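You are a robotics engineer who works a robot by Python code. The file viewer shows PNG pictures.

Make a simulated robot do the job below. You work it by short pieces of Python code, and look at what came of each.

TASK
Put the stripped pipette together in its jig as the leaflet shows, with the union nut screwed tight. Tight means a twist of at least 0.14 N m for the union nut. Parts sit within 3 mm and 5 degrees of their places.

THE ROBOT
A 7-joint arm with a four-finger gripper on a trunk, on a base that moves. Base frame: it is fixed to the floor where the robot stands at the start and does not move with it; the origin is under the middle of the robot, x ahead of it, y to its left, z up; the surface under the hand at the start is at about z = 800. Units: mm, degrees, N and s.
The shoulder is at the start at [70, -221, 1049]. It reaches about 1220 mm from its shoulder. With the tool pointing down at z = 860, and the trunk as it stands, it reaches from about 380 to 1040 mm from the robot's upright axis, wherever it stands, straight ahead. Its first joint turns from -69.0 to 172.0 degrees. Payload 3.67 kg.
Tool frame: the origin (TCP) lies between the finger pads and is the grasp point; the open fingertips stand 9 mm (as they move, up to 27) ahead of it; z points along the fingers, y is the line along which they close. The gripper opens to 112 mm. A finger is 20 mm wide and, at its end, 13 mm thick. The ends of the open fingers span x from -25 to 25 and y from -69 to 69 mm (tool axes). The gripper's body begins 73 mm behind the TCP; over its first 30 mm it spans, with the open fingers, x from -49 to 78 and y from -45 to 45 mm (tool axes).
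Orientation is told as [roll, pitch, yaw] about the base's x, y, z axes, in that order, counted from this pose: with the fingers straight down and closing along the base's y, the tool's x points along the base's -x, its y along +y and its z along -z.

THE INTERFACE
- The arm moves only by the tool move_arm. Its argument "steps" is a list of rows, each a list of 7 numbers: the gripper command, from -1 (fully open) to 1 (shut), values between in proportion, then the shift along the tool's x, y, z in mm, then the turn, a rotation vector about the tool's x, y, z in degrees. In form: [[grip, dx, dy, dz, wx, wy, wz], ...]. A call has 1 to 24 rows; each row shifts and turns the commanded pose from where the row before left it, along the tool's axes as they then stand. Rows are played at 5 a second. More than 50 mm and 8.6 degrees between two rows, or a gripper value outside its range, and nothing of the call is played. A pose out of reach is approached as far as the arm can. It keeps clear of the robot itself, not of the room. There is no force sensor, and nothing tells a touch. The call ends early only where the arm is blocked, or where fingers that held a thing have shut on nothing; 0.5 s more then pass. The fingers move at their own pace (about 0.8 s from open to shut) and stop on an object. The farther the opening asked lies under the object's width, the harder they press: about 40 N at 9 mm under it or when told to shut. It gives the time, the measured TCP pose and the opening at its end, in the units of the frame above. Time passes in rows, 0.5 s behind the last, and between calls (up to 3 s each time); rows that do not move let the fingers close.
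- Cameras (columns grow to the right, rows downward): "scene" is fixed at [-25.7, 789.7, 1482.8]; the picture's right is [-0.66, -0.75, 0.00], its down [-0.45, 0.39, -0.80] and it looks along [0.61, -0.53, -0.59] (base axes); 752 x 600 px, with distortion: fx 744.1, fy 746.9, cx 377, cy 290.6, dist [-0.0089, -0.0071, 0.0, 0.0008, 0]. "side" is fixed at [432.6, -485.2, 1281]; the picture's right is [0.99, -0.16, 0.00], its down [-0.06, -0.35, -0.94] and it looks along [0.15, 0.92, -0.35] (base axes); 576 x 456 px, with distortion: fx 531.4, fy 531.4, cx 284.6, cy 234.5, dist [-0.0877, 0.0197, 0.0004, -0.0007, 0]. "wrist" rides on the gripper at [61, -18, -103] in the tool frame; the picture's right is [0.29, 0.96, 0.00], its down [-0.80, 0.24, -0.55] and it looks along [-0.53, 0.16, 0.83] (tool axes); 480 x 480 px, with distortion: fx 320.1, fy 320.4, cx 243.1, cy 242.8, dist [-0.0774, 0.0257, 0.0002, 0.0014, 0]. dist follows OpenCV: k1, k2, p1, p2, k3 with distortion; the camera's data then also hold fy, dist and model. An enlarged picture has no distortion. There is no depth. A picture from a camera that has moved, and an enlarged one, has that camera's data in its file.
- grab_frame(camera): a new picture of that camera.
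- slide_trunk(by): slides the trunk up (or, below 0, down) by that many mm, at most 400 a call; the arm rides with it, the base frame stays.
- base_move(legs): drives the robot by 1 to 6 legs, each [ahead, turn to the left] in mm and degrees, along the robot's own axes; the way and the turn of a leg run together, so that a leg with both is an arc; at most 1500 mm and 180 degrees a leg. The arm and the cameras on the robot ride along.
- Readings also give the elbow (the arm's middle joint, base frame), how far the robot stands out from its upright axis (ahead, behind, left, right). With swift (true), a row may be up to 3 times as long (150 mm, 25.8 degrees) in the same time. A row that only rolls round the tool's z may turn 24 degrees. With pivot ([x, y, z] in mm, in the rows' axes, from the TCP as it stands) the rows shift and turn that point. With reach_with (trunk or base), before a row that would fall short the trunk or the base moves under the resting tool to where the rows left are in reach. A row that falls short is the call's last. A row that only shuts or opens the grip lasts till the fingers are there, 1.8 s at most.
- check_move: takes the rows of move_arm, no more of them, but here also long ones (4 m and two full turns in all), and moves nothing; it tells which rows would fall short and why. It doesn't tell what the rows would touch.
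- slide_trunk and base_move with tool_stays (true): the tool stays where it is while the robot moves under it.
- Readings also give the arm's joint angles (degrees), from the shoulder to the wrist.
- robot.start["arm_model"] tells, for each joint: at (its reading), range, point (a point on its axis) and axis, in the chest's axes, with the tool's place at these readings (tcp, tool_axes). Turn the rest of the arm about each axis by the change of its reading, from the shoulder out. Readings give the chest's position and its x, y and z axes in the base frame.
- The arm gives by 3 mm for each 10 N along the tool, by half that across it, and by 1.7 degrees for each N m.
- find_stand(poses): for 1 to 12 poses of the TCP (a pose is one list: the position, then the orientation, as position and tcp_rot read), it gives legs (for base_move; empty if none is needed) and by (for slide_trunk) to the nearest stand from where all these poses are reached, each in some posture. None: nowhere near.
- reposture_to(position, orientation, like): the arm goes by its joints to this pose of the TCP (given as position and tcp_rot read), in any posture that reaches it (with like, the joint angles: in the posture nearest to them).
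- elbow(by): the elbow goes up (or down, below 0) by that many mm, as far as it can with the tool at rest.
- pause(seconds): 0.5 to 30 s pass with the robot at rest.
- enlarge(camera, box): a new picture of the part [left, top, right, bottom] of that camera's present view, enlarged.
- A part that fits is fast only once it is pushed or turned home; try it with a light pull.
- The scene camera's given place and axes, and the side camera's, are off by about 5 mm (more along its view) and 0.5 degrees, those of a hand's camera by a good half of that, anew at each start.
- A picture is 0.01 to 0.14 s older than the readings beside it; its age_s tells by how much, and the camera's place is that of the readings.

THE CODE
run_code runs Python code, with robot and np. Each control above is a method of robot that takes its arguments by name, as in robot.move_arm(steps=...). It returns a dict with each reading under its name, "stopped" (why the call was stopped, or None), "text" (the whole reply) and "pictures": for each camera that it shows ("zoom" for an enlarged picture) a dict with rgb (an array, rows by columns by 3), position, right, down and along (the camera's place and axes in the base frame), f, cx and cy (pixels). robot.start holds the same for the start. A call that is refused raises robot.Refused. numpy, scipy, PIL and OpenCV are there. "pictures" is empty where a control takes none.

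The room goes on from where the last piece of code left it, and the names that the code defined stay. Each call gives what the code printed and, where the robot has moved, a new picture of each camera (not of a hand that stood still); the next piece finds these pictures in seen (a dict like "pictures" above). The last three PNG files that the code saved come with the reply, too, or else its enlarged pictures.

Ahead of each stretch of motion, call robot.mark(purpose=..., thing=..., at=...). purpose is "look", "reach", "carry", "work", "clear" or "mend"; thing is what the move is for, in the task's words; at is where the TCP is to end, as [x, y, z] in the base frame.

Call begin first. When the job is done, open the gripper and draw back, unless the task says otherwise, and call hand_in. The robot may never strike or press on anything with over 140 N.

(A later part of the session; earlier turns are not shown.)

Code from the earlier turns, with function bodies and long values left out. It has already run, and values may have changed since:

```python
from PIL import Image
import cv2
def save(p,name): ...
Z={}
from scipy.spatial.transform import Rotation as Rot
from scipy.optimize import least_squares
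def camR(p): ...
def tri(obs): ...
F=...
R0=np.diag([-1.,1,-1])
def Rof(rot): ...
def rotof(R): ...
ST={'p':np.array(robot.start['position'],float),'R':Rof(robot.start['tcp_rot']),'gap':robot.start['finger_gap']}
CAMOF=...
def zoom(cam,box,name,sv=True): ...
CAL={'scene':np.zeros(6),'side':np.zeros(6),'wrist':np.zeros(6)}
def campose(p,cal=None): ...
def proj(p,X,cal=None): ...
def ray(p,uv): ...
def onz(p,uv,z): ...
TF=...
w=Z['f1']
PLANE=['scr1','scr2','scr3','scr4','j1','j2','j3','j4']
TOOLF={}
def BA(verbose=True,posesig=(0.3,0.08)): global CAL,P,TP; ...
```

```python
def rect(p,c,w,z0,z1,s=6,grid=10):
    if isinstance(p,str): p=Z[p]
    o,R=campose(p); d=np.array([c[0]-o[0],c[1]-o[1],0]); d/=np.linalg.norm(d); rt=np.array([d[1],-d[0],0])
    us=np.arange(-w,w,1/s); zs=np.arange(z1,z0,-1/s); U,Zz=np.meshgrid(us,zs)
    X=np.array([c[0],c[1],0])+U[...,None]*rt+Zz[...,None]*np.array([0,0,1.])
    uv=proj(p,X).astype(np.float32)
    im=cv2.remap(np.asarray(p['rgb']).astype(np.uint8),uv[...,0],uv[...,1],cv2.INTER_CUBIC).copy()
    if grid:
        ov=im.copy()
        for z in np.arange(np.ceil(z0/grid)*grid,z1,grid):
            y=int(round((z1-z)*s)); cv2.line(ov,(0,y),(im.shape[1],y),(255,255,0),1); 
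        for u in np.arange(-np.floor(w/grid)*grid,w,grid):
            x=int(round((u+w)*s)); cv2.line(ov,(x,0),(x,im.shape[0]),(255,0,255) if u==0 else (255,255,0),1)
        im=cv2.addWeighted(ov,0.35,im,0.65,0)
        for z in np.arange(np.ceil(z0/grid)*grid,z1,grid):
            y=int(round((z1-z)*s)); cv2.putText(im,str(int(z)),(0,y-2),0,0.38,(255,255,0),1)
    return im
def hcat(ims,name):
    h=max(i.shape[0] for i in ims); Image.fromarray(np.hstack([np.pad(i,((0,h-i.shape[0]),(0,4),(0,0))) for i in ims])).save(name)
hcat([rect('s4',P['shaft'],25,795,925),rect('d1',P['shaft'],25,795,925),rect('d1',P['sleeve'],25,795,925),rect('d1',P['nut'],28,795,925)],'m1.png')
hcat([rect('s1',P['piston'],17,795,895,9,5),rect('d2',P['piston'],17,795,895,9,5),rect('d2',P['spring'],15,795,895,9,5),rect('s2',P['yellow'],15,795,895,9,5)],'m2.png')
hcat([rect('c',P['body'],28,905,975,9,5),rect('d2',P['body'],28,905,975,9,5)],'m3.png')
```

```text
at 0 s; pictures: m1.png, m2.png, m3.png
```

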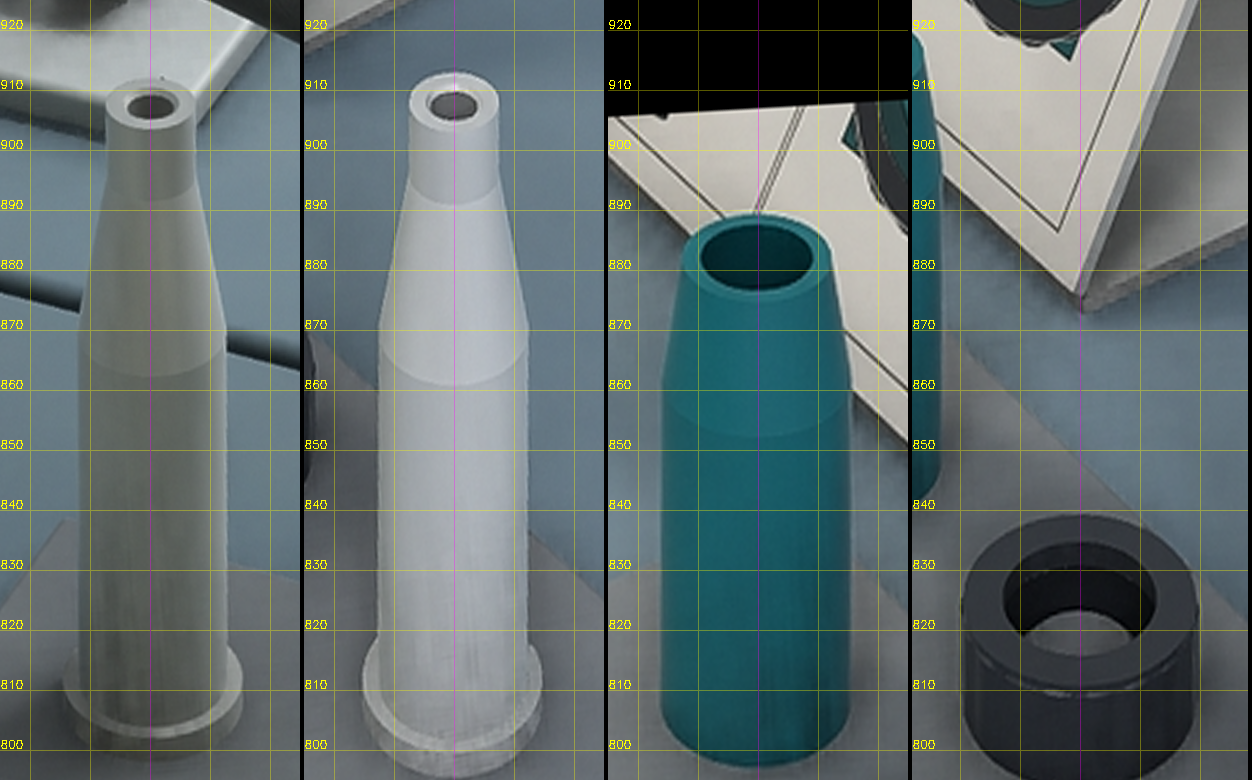

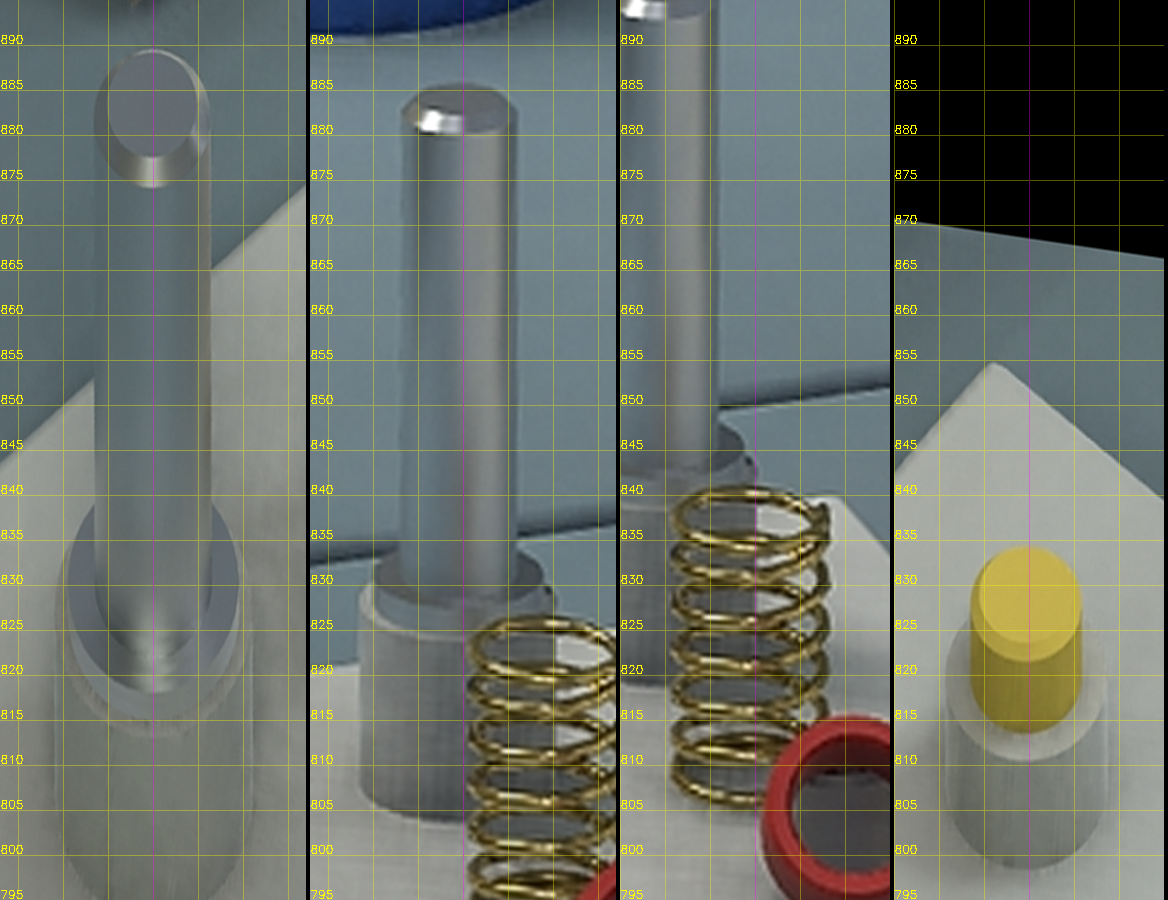

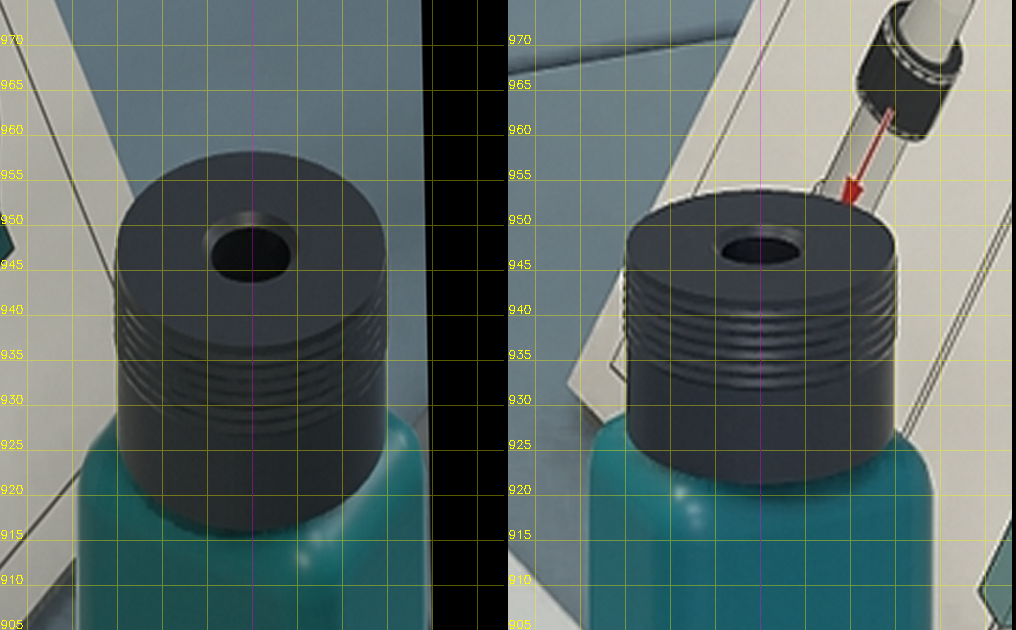

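```python
for c in ['scene','side','wrist']:
    p=dict(robot.start['pictures'][c]); p['cam']=c; p['tp']=ST['p'].copy(); p['tR']=ST['R'].copy(); Z['0'+c]=p
U=P['scr2']-P['scr1']; U[2]=0; U/=np.linalg.norm(U); N=np.array([U[1],-U[0],0]); UP=np.array([0,0,1.])
print(U,N,np.degrees(np.arctan2(N[1],N[0])))
def un(X): d=X-P['body']; return np.array([d@U,d@N,X[2]])
for k,X in {'TL':tri([('0scene',(22,253)),('0side',(312,143))])[0],'TR':tri([('0scene',(278,111)),('0side',(447,188))])[0],'BL':onz('0scene',(173,485),801),'BR':onz('0side',(357,358),801),'peg':onz('s5',(251,348),818)}.items(): print(k,X,un(X))
for k in P: print(k,un(P[k]))
def ontool(n,uv,ax,val):
    p=Z[n]; o,d=ray(p,uv); o=p['tR'].T@(o-p['tp']); d=p['tR'].T@d; return o+d*(val-o[ax])/d[ax]
print('pivots',ontool('g1',(410,185),0,26),ontool('g1',(553,125),0,26),ontool('g1',(277,378),0,26),ontool('g1',(627,220),0,26))
print('box lower edge', ontool('g1',(470,143),0,30),ontool('g1',(470,143),0,34),ontool('g1',(290,138),1,38),ontool('g1',(290,138),1,45))
def circ(c,r,a=UP,n=72):
    a=np.array(a,float)/np.linalg.norm(a); e1=np.cross(a,[1,0,0]); e1/=np.linalg.norm(e1); e2=np.cross(a,e1); t=np.linspace(0,2*np.pi,n,endpoint=False)
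    return np.array(c)+r*(np.cos(t)[:,None]*e1+np.sin(t)[:,None]*e2)
def redhull(n):
    im=np.asarray(Z[n]['rgb']).astype(float); m=((im[...,0]-np.maximum(im[...,1],im[...,2]))>0.33*im[...,0])&(im[...,0]>35)
    m=cv2.morphologyEx(m.astype(np.uint8),cv2.MORPH_OPEN,np.ones((3,3)))
    cs,_=cv2.findContours(m,cv2.RETR_EXTERNAL,cv2.CHAIN_APPROX_NONE); return max(cs,key=cv2.contourArea)[:,0].astype(float)
DIRS=np.stack([np.cos(np.linspace(0,2*np.pi,36,endpoint=False)),np.sin(np.linspace(0,2*np.pi,36,endpoint=False))],1)
def sealpts(c,a,r,h,ch=0.7):
    return np.vstack([circ(c+a*h/2,r-ch,a),circ(c+a*(h/2-ch),r,a),circ(c-a*(h/2-ch),r,a),circ(c-a*h/2,r-ch,a)])
def fitseal(ns,c0):
    H={n:(redhull(n)@DIRS.T).max(0) for n in ns}
    def ax(x): t,az=np.radians(x[3:5]); return np.array([np.sin(t)*np.cos(az),np.sin(t)*np.sin(az),np.cos(t)])
    def res(x):
        pts=sealpts(x[:3],ax(x),x[5],x[6]); r=[]
        for i,n in enumerate(ns):
            o,R=campose(Z[n]); s=(x[:3]-o)@R[:,2]/Z[n]['f']
            r.extend(((proj(n,pts)@DIRS.T).max(0)-H[n])*s+DIRS@x[7+2*i:9+2*i])
        return np.r_[r,x[7:]*0.5]
    s=least_squares(res,np.r_[c0,45,-72,9.5,11,np.zeros(2*len(ns))]); print(s.x,np.std(s.fun)); return s.x[:3],ax(s.x),s.x[5],s.x[6]
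sc,sa,sr,sh=fitseal(['s5','d3','f2'],P['seal']); print(un(sc),sa)
```

```text
[-0.31  0.95  0.  ] [0.95 0.31 0.  ] 17.83028664500708
TL [ 671.12  647.63 1063.58] [ 276.68  243.98 1063.58]
TR [ 798.8   248.23 1064.18] [-142.63  243.22 1064.18]
BL [533.68 601.14 801.  ] [274.51  98.9  801.  ]
BR [657.68 207.75 801.  ] [-137.95   96.49  801.  ]
peg [472.05 569.31 818.  ] [263.08  30.48 818.  ]
body [  0.     0.   947.25]
sleeve [-159.68   29.77  882.15]
shaft [-298.98   29.75  907.71]
nut [-229.35   29.44  825.49]
piston [323.72  30.05 883.05]
yellow [144.36  29.35 828.53]
grey [204.17  29.62 824.53]
scr1 [116.91   1.63 808.88]
scr3 [-126.54    1.24  808.87]
scr4 [-331.43    1.24  808.88]
spring [287.12  27.84 837.09]
seal [249.13  25.97 821.37]
scr2 [351.9    1.63 808.88]
j1 [ 38.99 -34.26 807.11]
j2 [-38.84 -34.11 807.12]
j3 [ 39.08  33.41 807.13]
j4 [-38.69  33.38 807.11]
pivots [ 26.    27.6  -76.08] [ 26.   -27.29 -76.65] [ 26.    68.24 -40.11] [ 26.   -69.92 -40.4 ]
box lower edge [ 30.    12.26 -83.45] [ 34.    18.21 -86.18] [ -2.07  38.   -81.62] [  3.39  45.   -85.04]
[471.77 558.44 818.21  48.75 -87.33   9.48  10.03   0.08   0.12  -0.13  -0.01  -0.05   0.23] 0.08167619430722527
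[252.81  26.89 818.21] [ 0.04 -0.75  0.66]
at 0 s; pictures: none, as the robot has not moved
```

```python
from scipy.spatial.transform import Slerp
CMD={'p':ST['p'].copy(),'R':ST['R'].copy(),'gap':112.}
LOG=[]
def g_of(gap): return float(np.clip(1-gap/56.,-1,1))
def Ryaw(y): return Rof([0,0,y])
def plan(wps,acc=450.,wmax=40.):
    # wps: dicts p,R,gap,v,blend
    Ps=[CMD['p']];Rs=[CMD['R']];Gs=[CMD['gap']];Vs=[];Bs=[0]
    for w in wps:
        Ps.append(np.array(w.get('p',Ps[-1]),float));Rs.append(w.get('R',Rs[-1]));Gs.append(w.get('gap',Gs[-1]));Vs.append(w.get('v',230.));Bs.append(w.get('blend',0))
    n=len(wps); L=[max(np.linalg.norm(Ps[i+1]-Ps[i]),3*np.degrees(Rot.from_matrix(Rs[i].T@Rs[i+1]).magnitude()),1e-3) for i in range(n)]
    S=np.r_[0,np.cumsum(L)]; s=np.linspace(0,S[-1],2000)
    RV=[np.zeros(3)]+[Rot.from_matrix(Rs[0].T@R).as_rotvec() for R in Rs[1:]]
    Q=np.hstack([np.array(Ps),np.array(RV),np.array(Gs)[:,None]])
    lin=lambda x: np.stack([np.interp(x,S,Q[:,j]) for j in range(7)],-1)
    q=lin(s)
    for i in range(1,n):
        b=min(Bs[i],L[i-1]*(0.95 if Bs[i-1]==0 else .5),L[i]*(0.95 if (i==n-1 or Bs[i+1]==0) else .5))
        if b>0:
            m=(s>S[i]-b)&(s<S[i]+b); t=((s[m]-S[i]+b)/(2*b))[:,None]
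            q[m]=(1-t)**2*lin(S[i]-b)+2*t*(1-t)*Q[i]+t**2*lin(S[i]+b)
    ds=s[1]-s[0]; v=np.array(Vs,float)[np.clip(np.searchsorted(S,s,side='right')-1,0,n-1)]
    dp=np.linalg.norm(np.gradient(q[:,:3],axis=0),axis=1)/ds; dr=np.degrees(np.linalg.norm(np.gradient(q[:,3:6],axis=0),axis=1))/ds
    v=np.minimum(v/np.maximum(dp,1e-3),wmax/np.maximum(dr,1e-6)); v=np.minimum(v,400); v[0]=v[-1]=0
    for i in range(1,len(s)): v[i]=min(v[i],np.sqrt(v[i-1]**2+2*acc*ds))
    for i in range(len(s)-2,-1,-1): v[i]=min(v[i],np.sqrt(v[i+1]**2+2*acc*ds))
    t=np.r_[0,np.cumsum(2*ds/(v[1:]+v[:-1]))]; k=max(1,int(np.ceil(t[-1]/0.2)))
    ts=np.linspace(0,t[-1],k+1)[1:]; qq=np.stack([np.interp(ts,t,q[:,j]) for j in range(7)],-1)
    return [(a[:3],Rs[0]@Rot.from_rotvec(a[3:6]).as_matrix(),a[6]) for a in qq]
def torows(poses):
    p,R=CMD['p'],CMD['R'];rows=[]
    for p2,R2,g in poses:
        rows.append([g_of(g)]+[float(a) for a in R.T@(p2-p)]+[float(a) for a in np.degrees(Rot.from_matrix(R.T@R2).as_rotvec())]);p,R=p2,R2
    return [[0. if abs(a)<1e-7 else a for a in r] for r in rows]
def upd(r):
    ST.update(p=np.array(r['position'],float),R=Rof(r['tcp_rot']),gap=r['finger_gap'],j=r['joint angles'],last=r)
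    LOG.append((CMD['p'].copy(),CMD['R'].copy(),ST['p'].copy(),ST['R'].copy()))
    print('t',r['t'],'pos',ST['p'],'rot',r['tcp_rot'],'gap',r['finger_gap'],'| err',ST['p']-CMD['p'],np.degrees(Rot.from_matrix(ST['R']@CMD['R'].T).as_rotvec()),'| j',r['joint angles'],'stopped',r['stopped'])
def play(poses):
    for i in range(0,len(poses),24):
        ch=poses[i:i+24]; r=robot.move_arm(steps=torows(ch))
        CMD.update(p=ch[-1][0].copy(),R=ch[-1][1].copy(),gap=ch[-1][2]); upd(r)
        if r['stopped']: print(r['text']); raise RuntimeError('stopped')
    return r
def go(*wps,**k): return play(plan(list(wps),**k))
def check(poses):
    print(len(poses),'rows;',robot.check_move(steps=torows(poses[::-1][::int(np.ceil(len(poses)/24))][::-1]))['text'])
YA=-87.3; RA=Ryaw(YA)
def tcp_for(X,t,R): return np.array(X,float)-R@np.array(t,float)
hov=tcp_for(P['piston'],[-15,0,27+15],RA)
pl=plan([dict(p=hov+[0,0,45],R=RA,gap=36,blend=40),dict(p=hov,v=100)]); check(pl)
robot.mark(purpose='reach',thing='piston',at=list(hov-[0,0,37]))
r=play(pl); print(r['text'])
```

```text
15 rows; would fall short: row 7, 8, 9, 10, 11, 12 (row 7: the arm would meet the robot's body; short by 28.0 mm and 6.0 degrees; no clear posture reaches the last pose from here; with reach_with the robot looks for a place from which the rows are in reach)
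t 1.9 pos [ 390.   455.3 1076.6] rot [-0.1, 0.0, -40.9] gap 71.6 | err [ -62.36 -186.59  151.55] [-0.04  0.09 46.4 ] | j [126.6, -18.7, 91.1, 84.7, 125.7, 82.9, -37.6] stopped None
t: 1.9
position: [390.0, 455.3, 1076.6]
tcp_rot: [-0.1, 0.0, -40.9]
finger_gap: 71.6
joint angles: [126.6, -18.7, 91.1, 84.7, 125.7, 82.9, -37.6]
elbow: [455.9, -20.4, 1336.2]
out of reach, approached as far as the arm can: row 7 (row 7: the arm would meet the robot's body; short by 27.0 mm and 6.0 degrees)
joints allow a turn about the tool's z of: [10.0, -140.0]
trunk travel left (down, up): [-497.0, 343.0]
robot x, y, heading: [-1.3, -2.6, 0.2]
stands out: [547.0, 280.0, 512.0, 307.0]
chest position: [1.1, 0.3, 1049.3]
chest axes: [[1.0, -0.0001, 0.0], [0.0001, 1.0, 0.0003], [0.0, -0.0003, 1.0]]
at 2 s; pictures: scene, wrist, side
```

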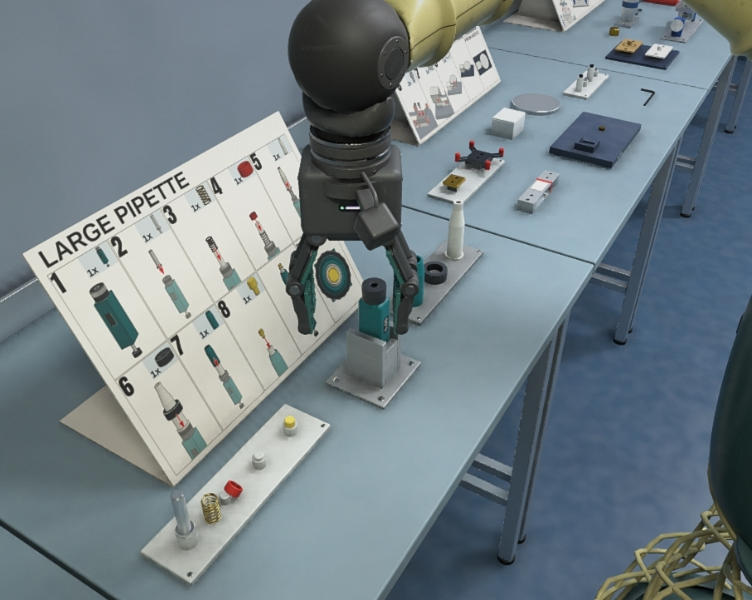

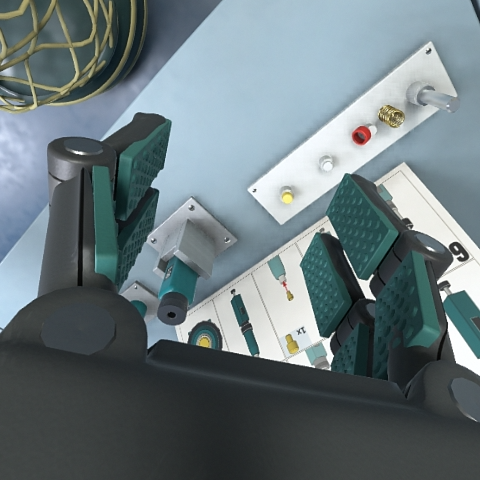

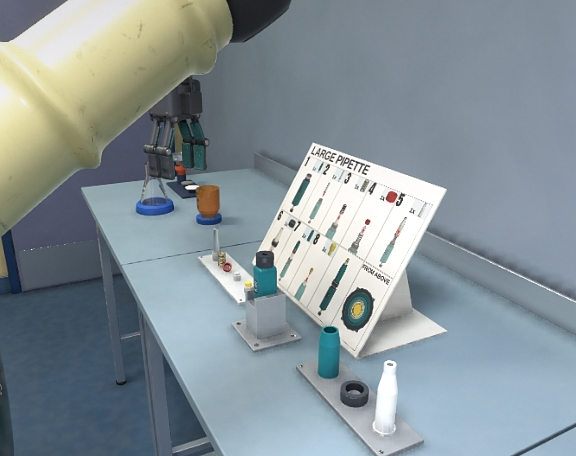

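```python
CMD.update(p=ST['p'].copy(),R=ST['R'].copy(),gap=71.6); LOG.clear()
def play(poses,**kw):
    for i in range(0,len(poses),24):
        ch=poses[i:i+24]; r=robot.move_arm(steps=torows(ch),**kw)
        CMD.update(p=ch[-1][0].copy(),R=ch[-1][1].copy(),gap=ch[-1][2]); upd(r)
        if r['stopped'] or 'out of reach' in r['text']: print(r['text']); raise RuntimeError('stopped')
    return r
def check(poses):
    t=robot.check_move(steps=torows(poses[::-1][::int(np.ceil(len(poses)/24))][::-1]))['text']; print(len(poses),'rows;',t); return 'would fall short' not in t
def go(*wps,**k):
    pl=plan(list(wps),**k); assert check(pl); return play(pl)
# tool along the seal's axis
zt=-sa; yt=RA[:,1]; RS=np.stack([np.cross(yt,zt),yt,zt],1); U_,_,V_=np.linalg.svd(RS); RS=U_@V_
def pose(p,R): return [float(a) for a in p]+[float(a) for a in rotof(R)]
poses=[pose(hov+[0,0,40],RA),pose(hov-[0,0,37],RA),pose(tcp_for(P['spring'],[-15,0,19],RA),RA),pose(tcp_for(sc,[-15,0,24],RS),RS),
pose(tcp_for(P['yellow'],[-15,0,20],RA),RA),pose(P['shaft']+[0,0,-30],RA),pose(P['nut']+[0,0,20],RA),pose(P['body']+[0,0,25],RA),pose(P['body']+[0,0,200],RA)]
r=robot.find_stand(poses=poses); print(r)
def zat(cam,X,mm,name,sv=True):
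    p=robot.grab_frame(camera=cam)['pictures'][cam] if cam=='wrist' else Z['0'+cam]
    p=dict(p); p['cam']=cam; uv=proj(p,X); o,R=campose(p); h=mm/2*p['f']/((np.array(X)-o)@R[:,2]); H,W=p['rgb'].shape[:2]
    h=max(h,8); w=h*W/H
    return zoom(cam,[max(0,uv[0]-w),max(0,uv[1]-h),min(W,uv[0]+w),min(H,uv[1]+h)],name,sv)
zoom('wrist',[345,35,465,155],'w4'); zoom('wrist',[245,135,345,235],'w5'); zoom('wrist',[125,195,255,330],'w6')
```

```text
{'stopped': None, 'text': 'legs: [[0.0, -90.0], [-225.0, 0.0], [0.0, 90.0]]\nby: 0.0', 'legs': [[0.0, -90.0], [-225.0, 0.0], [0.0, 90.0]], 'by': 0.0, 'pictures': {}}
at 2 s; pictures: scene, wrist, side, w4.png, w5.png, w6.png
```

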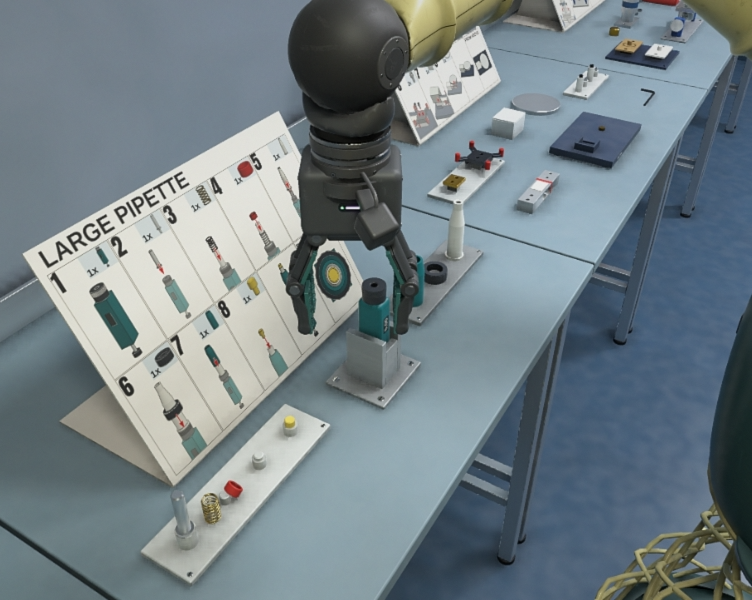

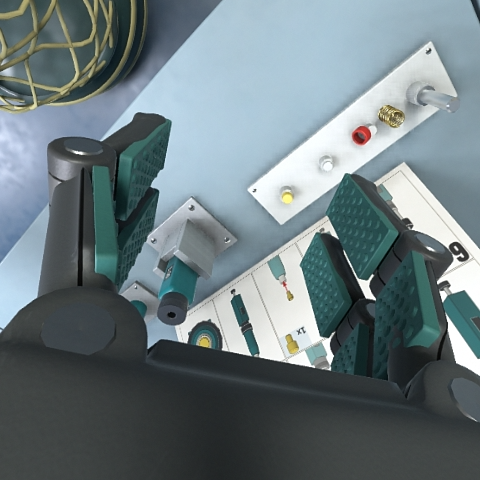

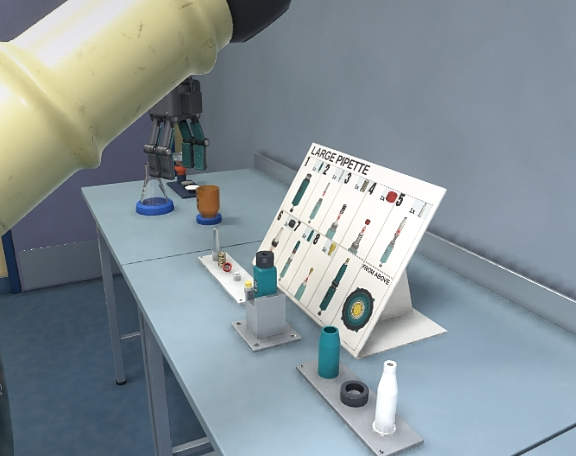

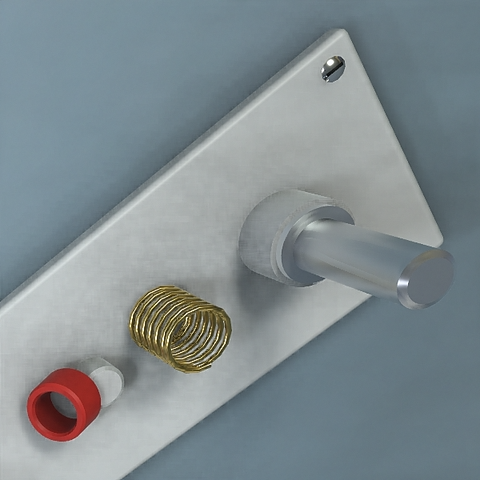

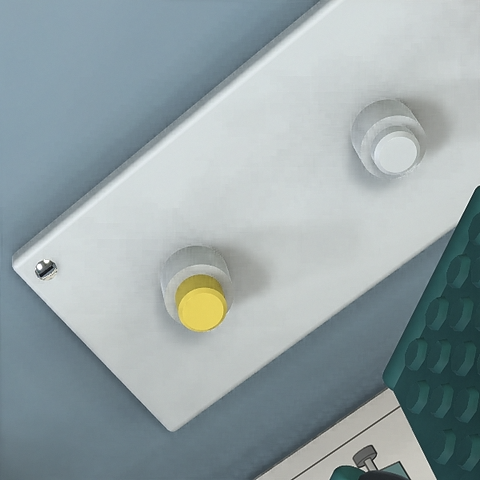

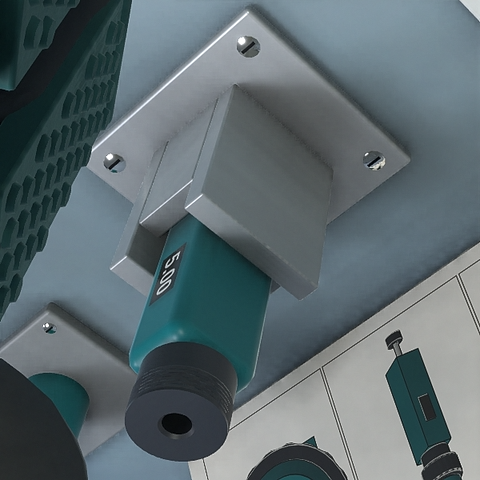

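```python
for k,n,uv in [('scr2','w4',(332.5,68.5)),('piston','w4',(430,281)),('scr1','w5',(46,269)),('yellow','w5',(202,310)),('grey','w5',(396.5,154)),('j1','w6',(248,46)),('j2','w6',(114,162)),('j3','w6',(374,160)),('body','w6',(176.5,426)),('scr3','w6',(48,328))]:
    print(k,proj(n,P[k]),uv); F[k].append((n,uv))
F.pop('seal'); F['spring'].append(('w4',(199,339)))
BA()
def virt(th):
    Q=Rot.from_euler('z',-th,degrees=True).as_matrix()
    seq=[(ST['p'],ST['R'])]+[(np.array(p[:3]),Rof(p[3:])) for p in [poses[0],poses[1],poses[8],poses[2],poses[3],poses[7],poses[5],poses[8],poses[6],poses[8],poses[4]]]
    return robot.check_move(steps=torows([(Q@p,Q@R,40) for p,R in seq]))['text']
for th in [15,20,25,30,35]: print(th,virt(th))
```

```text
scr2 [319.76  68.01] (332.5, 68.5)
piston [412.27 280.72] (430, 281)
scr1 [ 34.73 268.  ] (46, 269)
yellow [188.96 308.31] (202, 310)
grey [383.   152.32] (396.5, 154)
j1 [239.91  46.04] (248, 46)
j2 [106.69 163.24] (114, 162)
j3 [365.92 159.52] (374, 160)
body [167.76 423.79] (176.5, 426)
scr3 [ 41.5 327.5] (48, 328)
  res finger g3 [-0.1  -0.49]
chi2 26.49817455332259 88
{'scene': array([-0.73,  4.7 , -1.51, -0.01,  0.07, -0.18]), 'side': array([-1.91,  1.49, -5.79,  0.22,  0.12, -0.26]), 'wrist': array([-0.26, -0.35,  2.06, -0.1 , -0.01, -0.1 ])} [25.11  4.89 56.01  8.81]
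body [526.25 310.31 946.33] [0.67 0.5  1.19]
sleeve [604.05 166.66 880.86] [0.98 0.82 1.38]
shaft [646.8   33.07 906.61] [1.19 1.15 1.37]
nut [625.39  99.81 823.79] [1.15 1.03 1.53]
piston [455.74 630.16 881.78] [0.8  0.99 1.39]
yellow [510.53 457.92 826.74] [0.77 0.64 1.47]
grey [492.44 515.28 822.65] [0.78 0.74 1.5 ]
scr1 [492.37 423.04 806.96] [0.76 0.6  1.5 ]
scr3 [566.83 189.66 806.97] [0.97 0.8  1.51]
scr4 [629.79  -6.65 806.97] [1.29 1.29 1.53]
spring [464.97 594.56 835.4 ] [0.9  1.   1.59]
scr2 [420.13 647.86 806.99] [0.85 1.19 1.53]
j1 [481.88 337.4  805.08] [0.75 0.56 1.46]
j2 [505.85 262.95 805.08] [0.81 0.63 1.46]
j3 [546.87 358.3  805.12] [0.87 0.61 1.47]
j4 [570.68 283.88 805.11] [0.93 0.68 1.47]
[[ 0.13  0.13  0.21  0.04 -0.03  0.01]
 [-0.11 -0.14 -0.18 -0.02  0.03 -0.01]]
15 would fall short: row 2, 3 (row 2: the arm would meet the robot's body; short by 27.0 mm and 6.0 degrees; another posture of the arm reaches the last pose; with reach_with the robot looks for a place from which the rows are in reach)
20 every row is in reach
25 every row is in reach
30 every row is in reach
35 every row is in reach
at 2 s; pictures: scene, wrist, side
```

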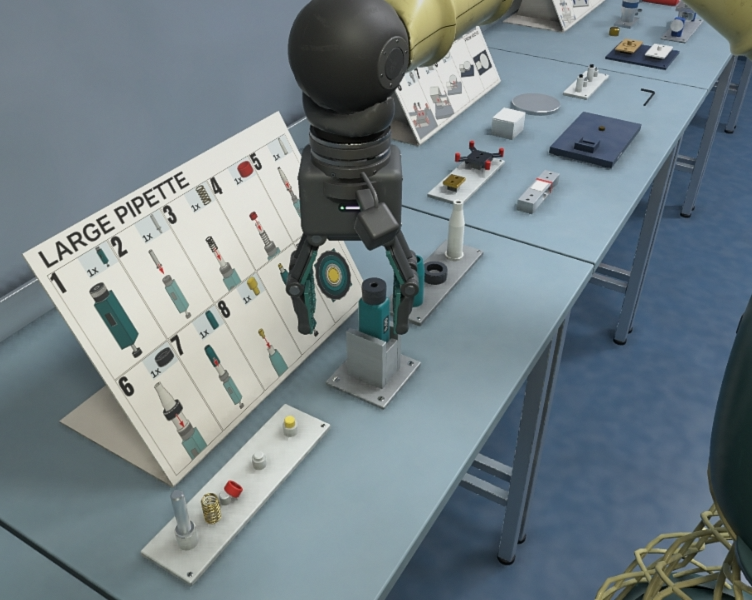

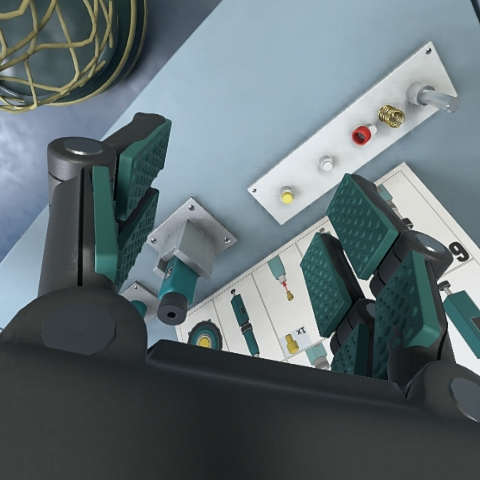

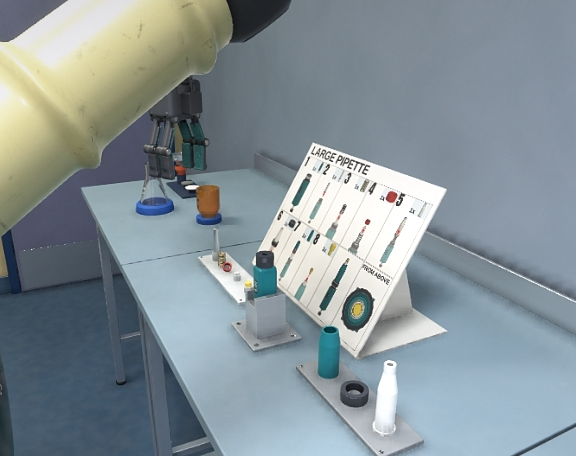

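```python
hov=tcp_for(P['piston'],[-15,0,27+15],RA)
robot.mark(purpose='reach',thing='piston',at=[float(a) for a in hov-[0,0,37]])
r=robot.base_move(legs=[[0,27]],tool_stays=True); print(r['text']); upd(r)
CMD.update(p=ST['p'].copy(),R=ST['R'].copy()); LOG.clear()
r=go(dict(p=hov+[0,0,45],R=RA,gap=34,blend=40),dict(p=hov,v=100)); print(r['text'])
zat('wrist',P['piston']-[0,0,20],60,'w7'); zat('wrist',(P['spring']+sc)/2-[0,0,5],75,'w8'); zoom('wrist',[130,250,300,400],'w9')
```

```text
t: 6.6
position: [394.3, 451.7, 1075.6]
tcp_rot: [0.2, 0.1, -41.1]
finger_gap: 71.6
joint angles: [126.2, 6.7, 80.4, 99.0, 125.2, 80.8, -26.1]
elbow: [551.8, -1.6, 1352.1]
trunk travel left (down, up): [-497.0, 343.0]
robot x, y, heading: [-0.9, -4.0, 26.2]
stands out: [616.0, 280.0, 302.0, 316.0]
chest position: [0.3, 0.8, 1049.9]
chest axes: [[0.8951, 0.4458, -0.0003], [-0.4458, 0.8951, 0.0003], [0.0004, -0.0002, 1.0]]
t 6.6 pos [ 394.3  451.7 1075.6] rot [0.2, 0.1, -41.1] gap 71.6 | err [ 4.3 -3.6 -1. ] [ 0.29 -0.12 -0.2 ] | j [126.2, 6.7, 80.4, 99.0, 125.2, 80.8, -26.1] stopped None
10 rows; every row is in reach
t 9.4 pos [455.9 644.4 922.5] rot [0.0, -0.4, -87.1] gap 33.4 | err [ 0.86 -0.74 -1.28] [-0.4  -0.02  0.2 ] | j [116.3, -14.3, 66.0, 68.3, 126.4, 74.4, 5.4] stopped None
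t: 9.4
position: [455.9, 644.4, 922.5]
tcp_rot: [0.0, -0.4, -87.1]
finger_gap: 33.4
joint angles: [116.3, -14.3, 66.0, 68.3, 126.4, 74.4, 5.4]
elbow: [494.5, 179.1, 1254.4]
joints allow a turn about the tool's z of: [80.0, -180.0]
trunk travel left (down, up): [-497.0, 343.0]
robot x, y, heading: [-0.9, -4.0, 26.2]
stands out: [751.0, 280.0, 461.0, 303.0]
chest position: [0.2, 1.1, 1049.8]
chest axes: [[0.8951, 0.4458, -0.0003], [-0.4458, 0.8951, 0.0], [0.0002, 0.0001, 1.0]]
at 9 s; pictures: scene, wrist, side, w7.png, w8.png, w9.png
```

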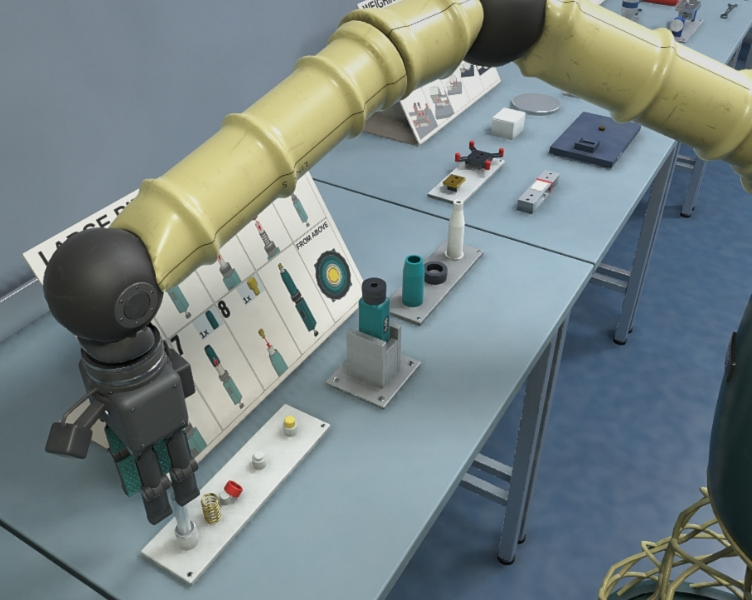

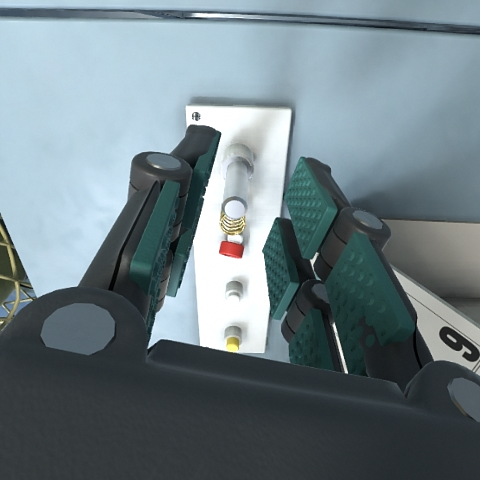

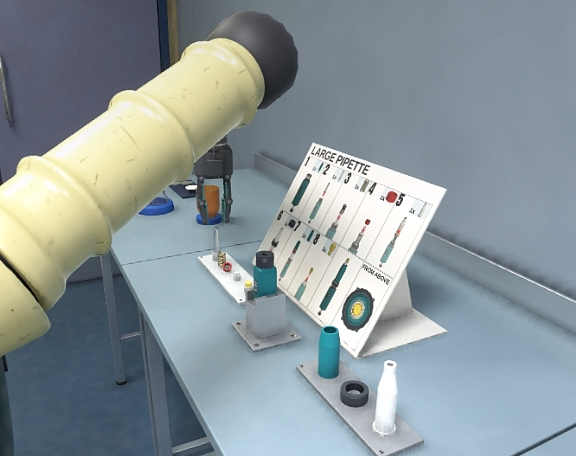

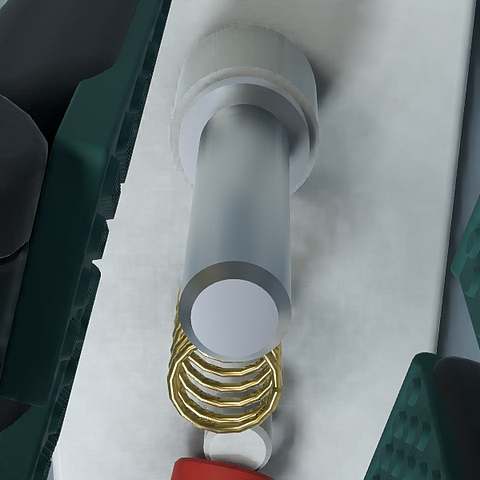

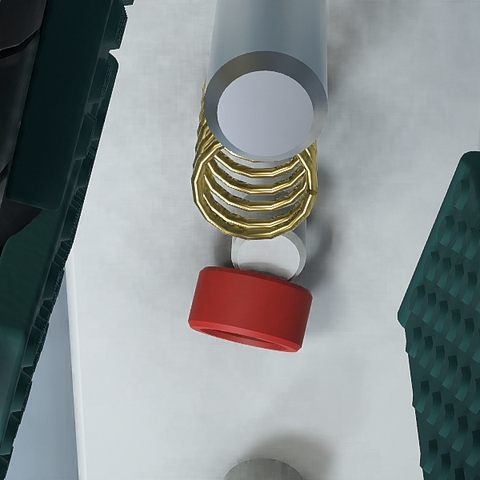

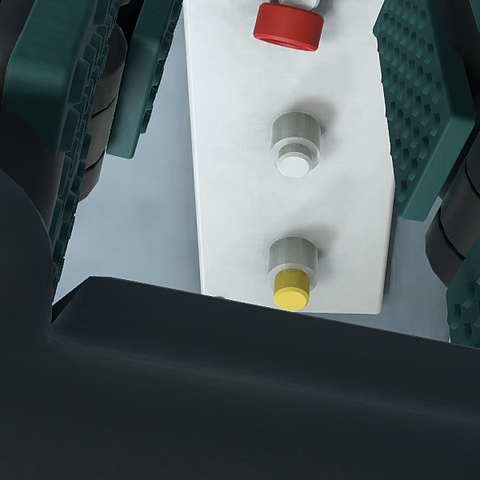

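```python
for n in ['f1','w4','w7']:
    w=Z[n]; print(n,w['tR'].T@(w['position']-w['tp']), np.degrees(Rot.from_matrix(w['tR'].T@camR(w)).as_rotvec()))
zoom('wrist',[160,90,240,170],'w10')
zat('side',P['piston']+[0,0,30],110,'d5'); zat('scene',ST['p']+[0,0,20],140,'s6')
```

```text
f1 [  60.15  -18.49 -103.46] [-29.02 -21.49  70.96]
w4 [  60.04  -19.91 -104.37] [-29.   -21.4   71.07]
w7 [  59.79  -18.66 -105.42] [-28.72 -21.33  71.01]
at 9 s; pictures: w10.png, d5.png, s6.png
```

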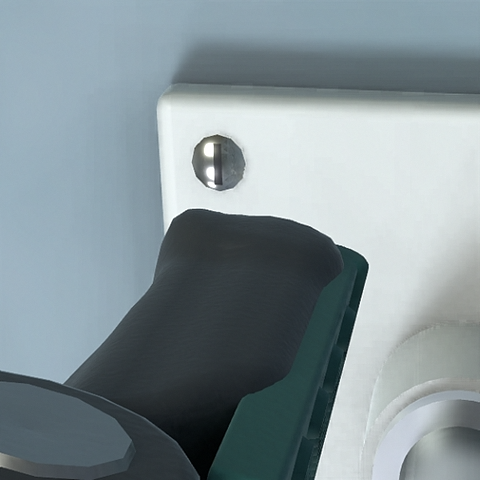

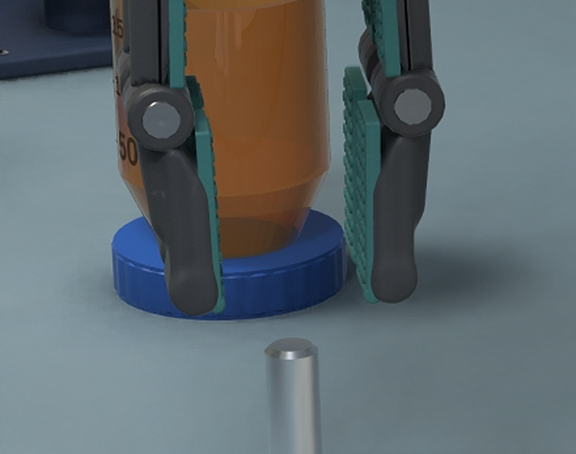

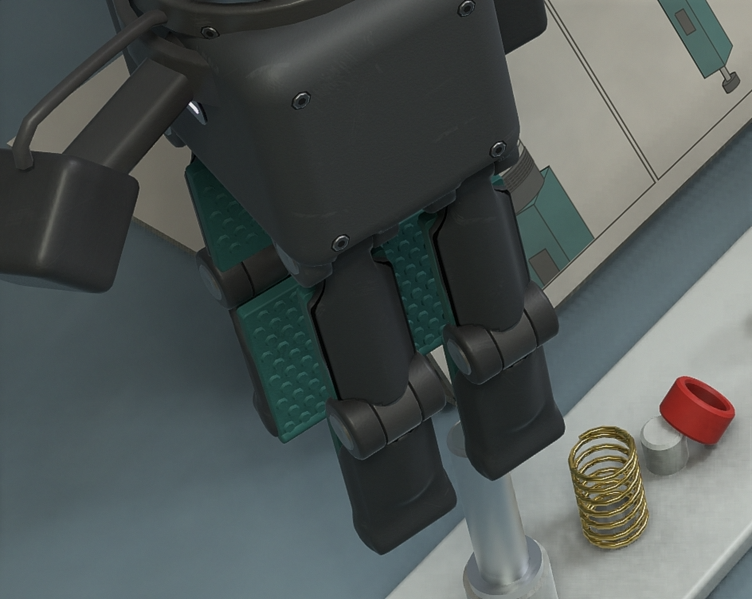

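```python
MP=np.array([61,-18.4,-103.]); MR=Rot.from_rotvec(np.radians([-28.93,-21.41,71.01])).as_matrix()
def cam_tool(w):
    R=camR(w)@MR.T; return np.array(w['position'],float)-R@MP,R
READ={}
remap={}
for n,p in Z.items():
    if p['cam']=='wrist': remap[tuple(p['tp'])]=cam_tool(p)
for n,p in Z.items():
    k=tuple(p['tp'])
    if k in remap:
        READ[tuple(np.round(remap[k][0],1))]=(p['tp'],p['tR']); p['tp'],p['tR']=remap[k]
def upd(r):
    w=r['pictures'].get('wrist') or robot.grab_frame(camera='wrist')['pictures']['wrist']
    p,R=cam_tool(w); rp=np.array(r['position'],float); rR=Rof(r['tcp_rot'])
    ST.update(p=p,R=R,rp=rp,rR=rR,gap=r['finger_gap'],j=r['joint angles'],last=r)
    LOG.append((CMD['p'].copy(),CMD['R'].copy(),p,R,rp,rR))
    rv=lambda A: np.degrees(Rot.from_matrix(A@CMD['R'].T).as_rotvec())
    print('t',r['t'],'cmd',CMD['p'],'gap',r['finger_gap'],'| read-cmd',rp-CMD['p'],rv(rR),'| cam-cmd',p-CMD['p'],rv(R),'| j',r['joint angles'],'stopped',r['stopped'])
upd(ST['last'])
for k,n,uv in [('scr2','w10',(218,162)),('piston','w7',(234.5,319)),('piston','w8',(265,113.5)),('yellow','w9',(290.5,298)),('grey','w9',(294,164))]:
    print(k,proj(n,P[k]),uv); F[k].append((n,uv))
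TOOLF['capmid']=dict(x0=np.array([-26,0,-21.5]),sig=[0.7,0.05,0.7],obs=[('d5',(286,112.5))])
TOOLF['scrmid']=dict(x0=np.array([0,-36,-87.]),sig=[0.1,5,5],obs=[('s6',(423,194.3))],s=0.3)
BA(posesig=(0.7,0.12))
for k,v in READ.items(): print(k,v[0]-k)
print(ontool('w7',(234.5,319),2,43),ontool('w7',(234.5,319),2,41),ontool('d5',(291,345),0,-15))
```

```text
t 9.4 cmd [455.04 645.14 923.78] gap 33.4 | read-cmd [ 0.86 -0.74 -1.28] [-0.4  -0.02  0.2 ] | cam-cmd [ 0.44 -1.65  0.93] [-0.23  0.11  0.21] | j [116.3, -14.3, 66.0, 68.3, 126.4, 74.4, 5.4] stopped None
scr2 [216.72 163.64] (218, 162)
piston [237.67 314.67] (234.5, 319)
piston [268.54 109.73] (265, 113.5)
yellow [290.61 298.93] (290.5, 298)
grey [294.91 165.12] (294, 164)
  res piston d2 [-0.22 -0.53]
  res finger g3 [-0.15 -0.49]
chi2 30.096026539026546 102
{'scene': array([-1.11,  3.19,  0.65, -0.04,  0.09, -0.24]), 'side': array([-0.94,  0.41, -4.53,  0.21,  0.07, -0.2 ]), 'wrist': array([-0.49,  0.82,  1.72, -0.1 , -0.01, -0.13])} [25.14  4.9  56.21  8.89]
body [526.49 310.14 947.46] [0.65 0.63 0.77]
sleeve [604.15 166.76 882.03] [0.96 0.96 0.91]
shaft [646.9   33.53 907.65] [1.17 1.25 0.91]
nut [625.39 100.09 825.06] [1.13 1.14 1.01]
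piston [455.64 629.03 883.45] [0.6  0.64 0.86]
yellow [510.6  457.37 828.18] [0.66 0.56 0.94]
grey [492.45 514.6  824.12] [0.64 0.57 0.94]
scr1 [492.5  422.55 808.38] [0.67 0.57 0.95]
scr3 [566.92 189.7  808.36] [0.96 0.93 0.96]
scr4 [629.8   -6.16 808.33] [1.29 1.36 0.98]
spring [465.04 593.64 836.93] [0.77 0.74 1.09]
scr2 [420.36 647.09 808.35] [0.67 0.73 0.96]
j1 [482.05 337.11 806.56] [0.72 0.64 0.94]
j2 [506.01 262.81 806.55] [0.8  0.75 0.94]
j3 [546.87 357.98 806.59] [0.8  0.66 0.95]
j4 [570.66 283.66 806.58] [0.89 0.79 0.95]
T capmid [-25.91  -0.01 -21.44] [0.69 0.05 0.6 ]
T scrmid [ -0.01 -42.5  -88.37] [0.1  1.49 1.59]
[[ 0.24  0.23  0.27  0.02  0.04 -0.01]
 [-0.23 -0.29 -0.41  0.01  0.03 -0.  ]
 [ 0.04  0.04  0.22 -0.09 -0.06  0.03]]
(np.float64(333.6), np.float64(287.0), np.float64(1171.0)) [-1.1  0.  -0.6]
(np.float64(389.8), np.float64(453.6), np.float64(1078.0)) [ 0.2  1.7 -1.4]
(np.float64(455.5), np.float64(643.5), np.float64(924.7)) [ 0.4  0.9 -2.2]
[-15.11  -0.4   43.  ] [-14.09  -0.65  41.  ] [-15.    -0.49  40.71]
at 9 s; pictures: none, as the robot has not moved
```

```python
def mark(purpose,thing,at): robot.mark(purpose=purpose,thing=thing,at=[float(a) for a in at])
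def hold(pl,gap,n=1):
    p,R,_=pl[-1] if pl else (CMD['p'],CMD['R'],0); return list(pl)+[(p,R,gap)]*n
tgt=CMD['p']+RA@np.array([0.3,-0.5,36])
mark('reach','piston',tgt)
pl=hold(plan([dict(p=tgt,v=80)]),5); assert check(pl); play(pl)
zat('wrist',P['piston']-[0,0,20],70,'w11'); zat('side',P['piston']-[0,0,15],110,'d6')
```

```text
5 rows; every row is in reach
t 11.3 cmd [454.52 645.42 887.78] gap 12.7 | read-cmd [-0.12 -1.42 -1.28] [-0.4  -0.02 -0.3 ] | cam-cmd [-0.52 -1.52  0.39] [-0.19  0.1  -0.27] | j [114.3, -14.6, 64.6, 69.2, 125.0, 72.1, 6.7] stopped None
at 11 s; pictures: scene, wrist, side, w11.png, d6.png
```

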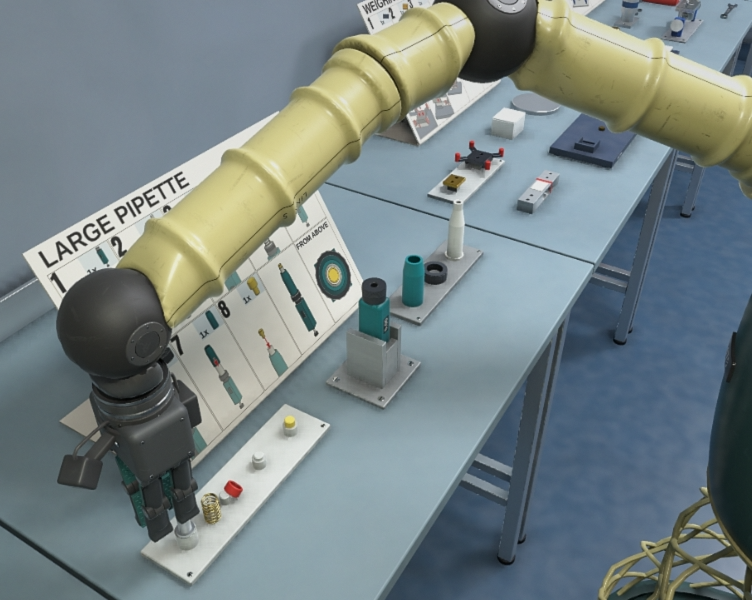

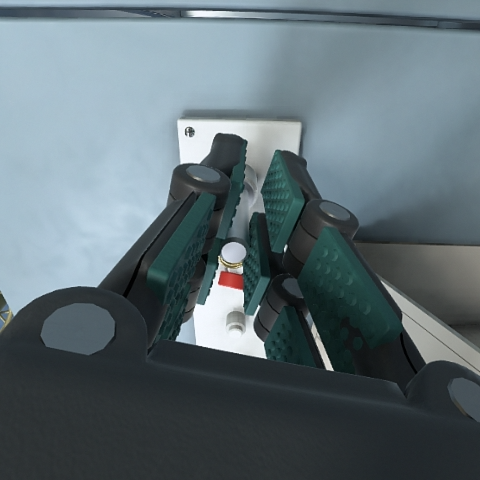

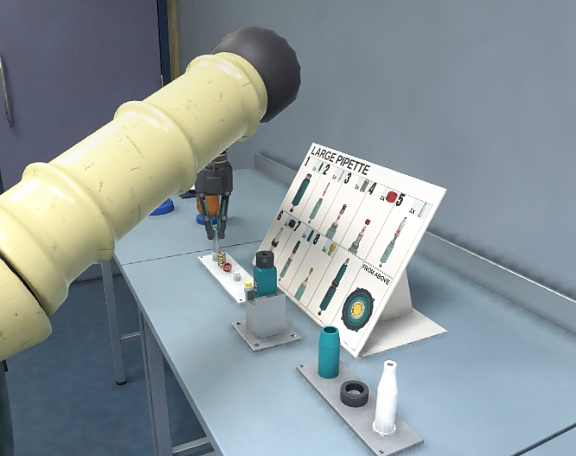

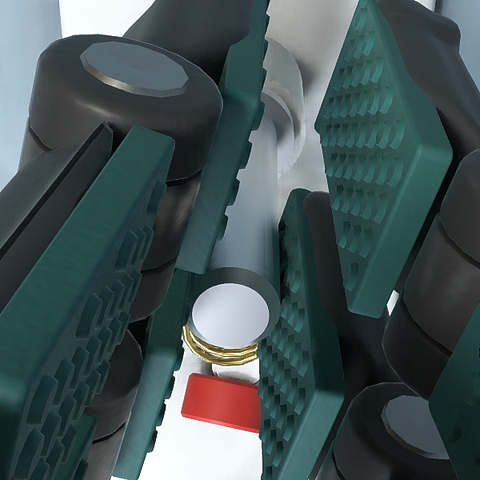

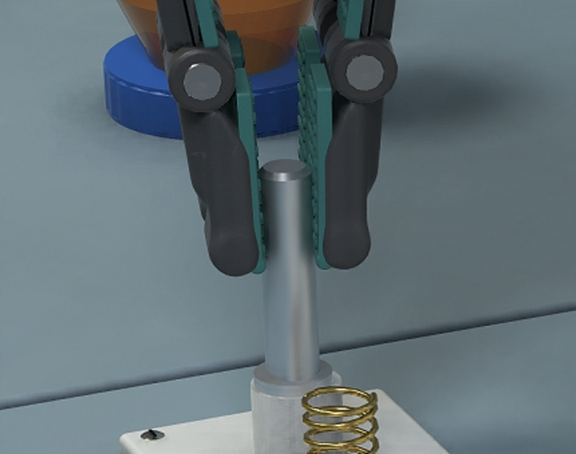

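```python
tp=ontool('w11',(230,315),2,ST['p'][2]-P['piston'][2]); print(tp, ontool('d6',(285,166),0,-15))
F['piston'].append(('w11',(230,315)))
OFF=np.array([0,-1.5,0.5])  # true minus commanded
tgt=tcp_for(P['body']+[0,0,7],[tp[0],0,79],RA)-OFF
mark('carry','piston',tgt-[0,0,25])
p0=CMD['p']
go(dict(p=p0+[0,0,26],v=70),dict(p=p0+[0,0,90],blend=60),dict(p=tgt+[0,0,45],blend=40),dict(p=tgt,v=90))
zat('wrist',P['body']+[0,0,10],60,'w12'); zat('side',P['body']+[0,0,35],110,'d7'); zat('scene',P['body']+[0,0,20],85,'s7')
```

```text
[-14.55  -0.09   4.72] [-15.     0.78   4.35]
15 rows; every row is in reach
t 14.7 cmd [ 525.8   326.18 1032.96] gap 12.7 | read-cmd [-0.4  -1.78  2.04] [-0.4   0.08 -0.3 ] | cam-cmd [-0.04 -2.62  1.71] [-0.41  0.15 -0.39] | j [131.3, 21.5, 66.0, 108.1, 125.5, 74.5, 7.3] stopped None
at 15 s; pictures: scene, wrist, side, w12.png, d7.png, s7.png
```

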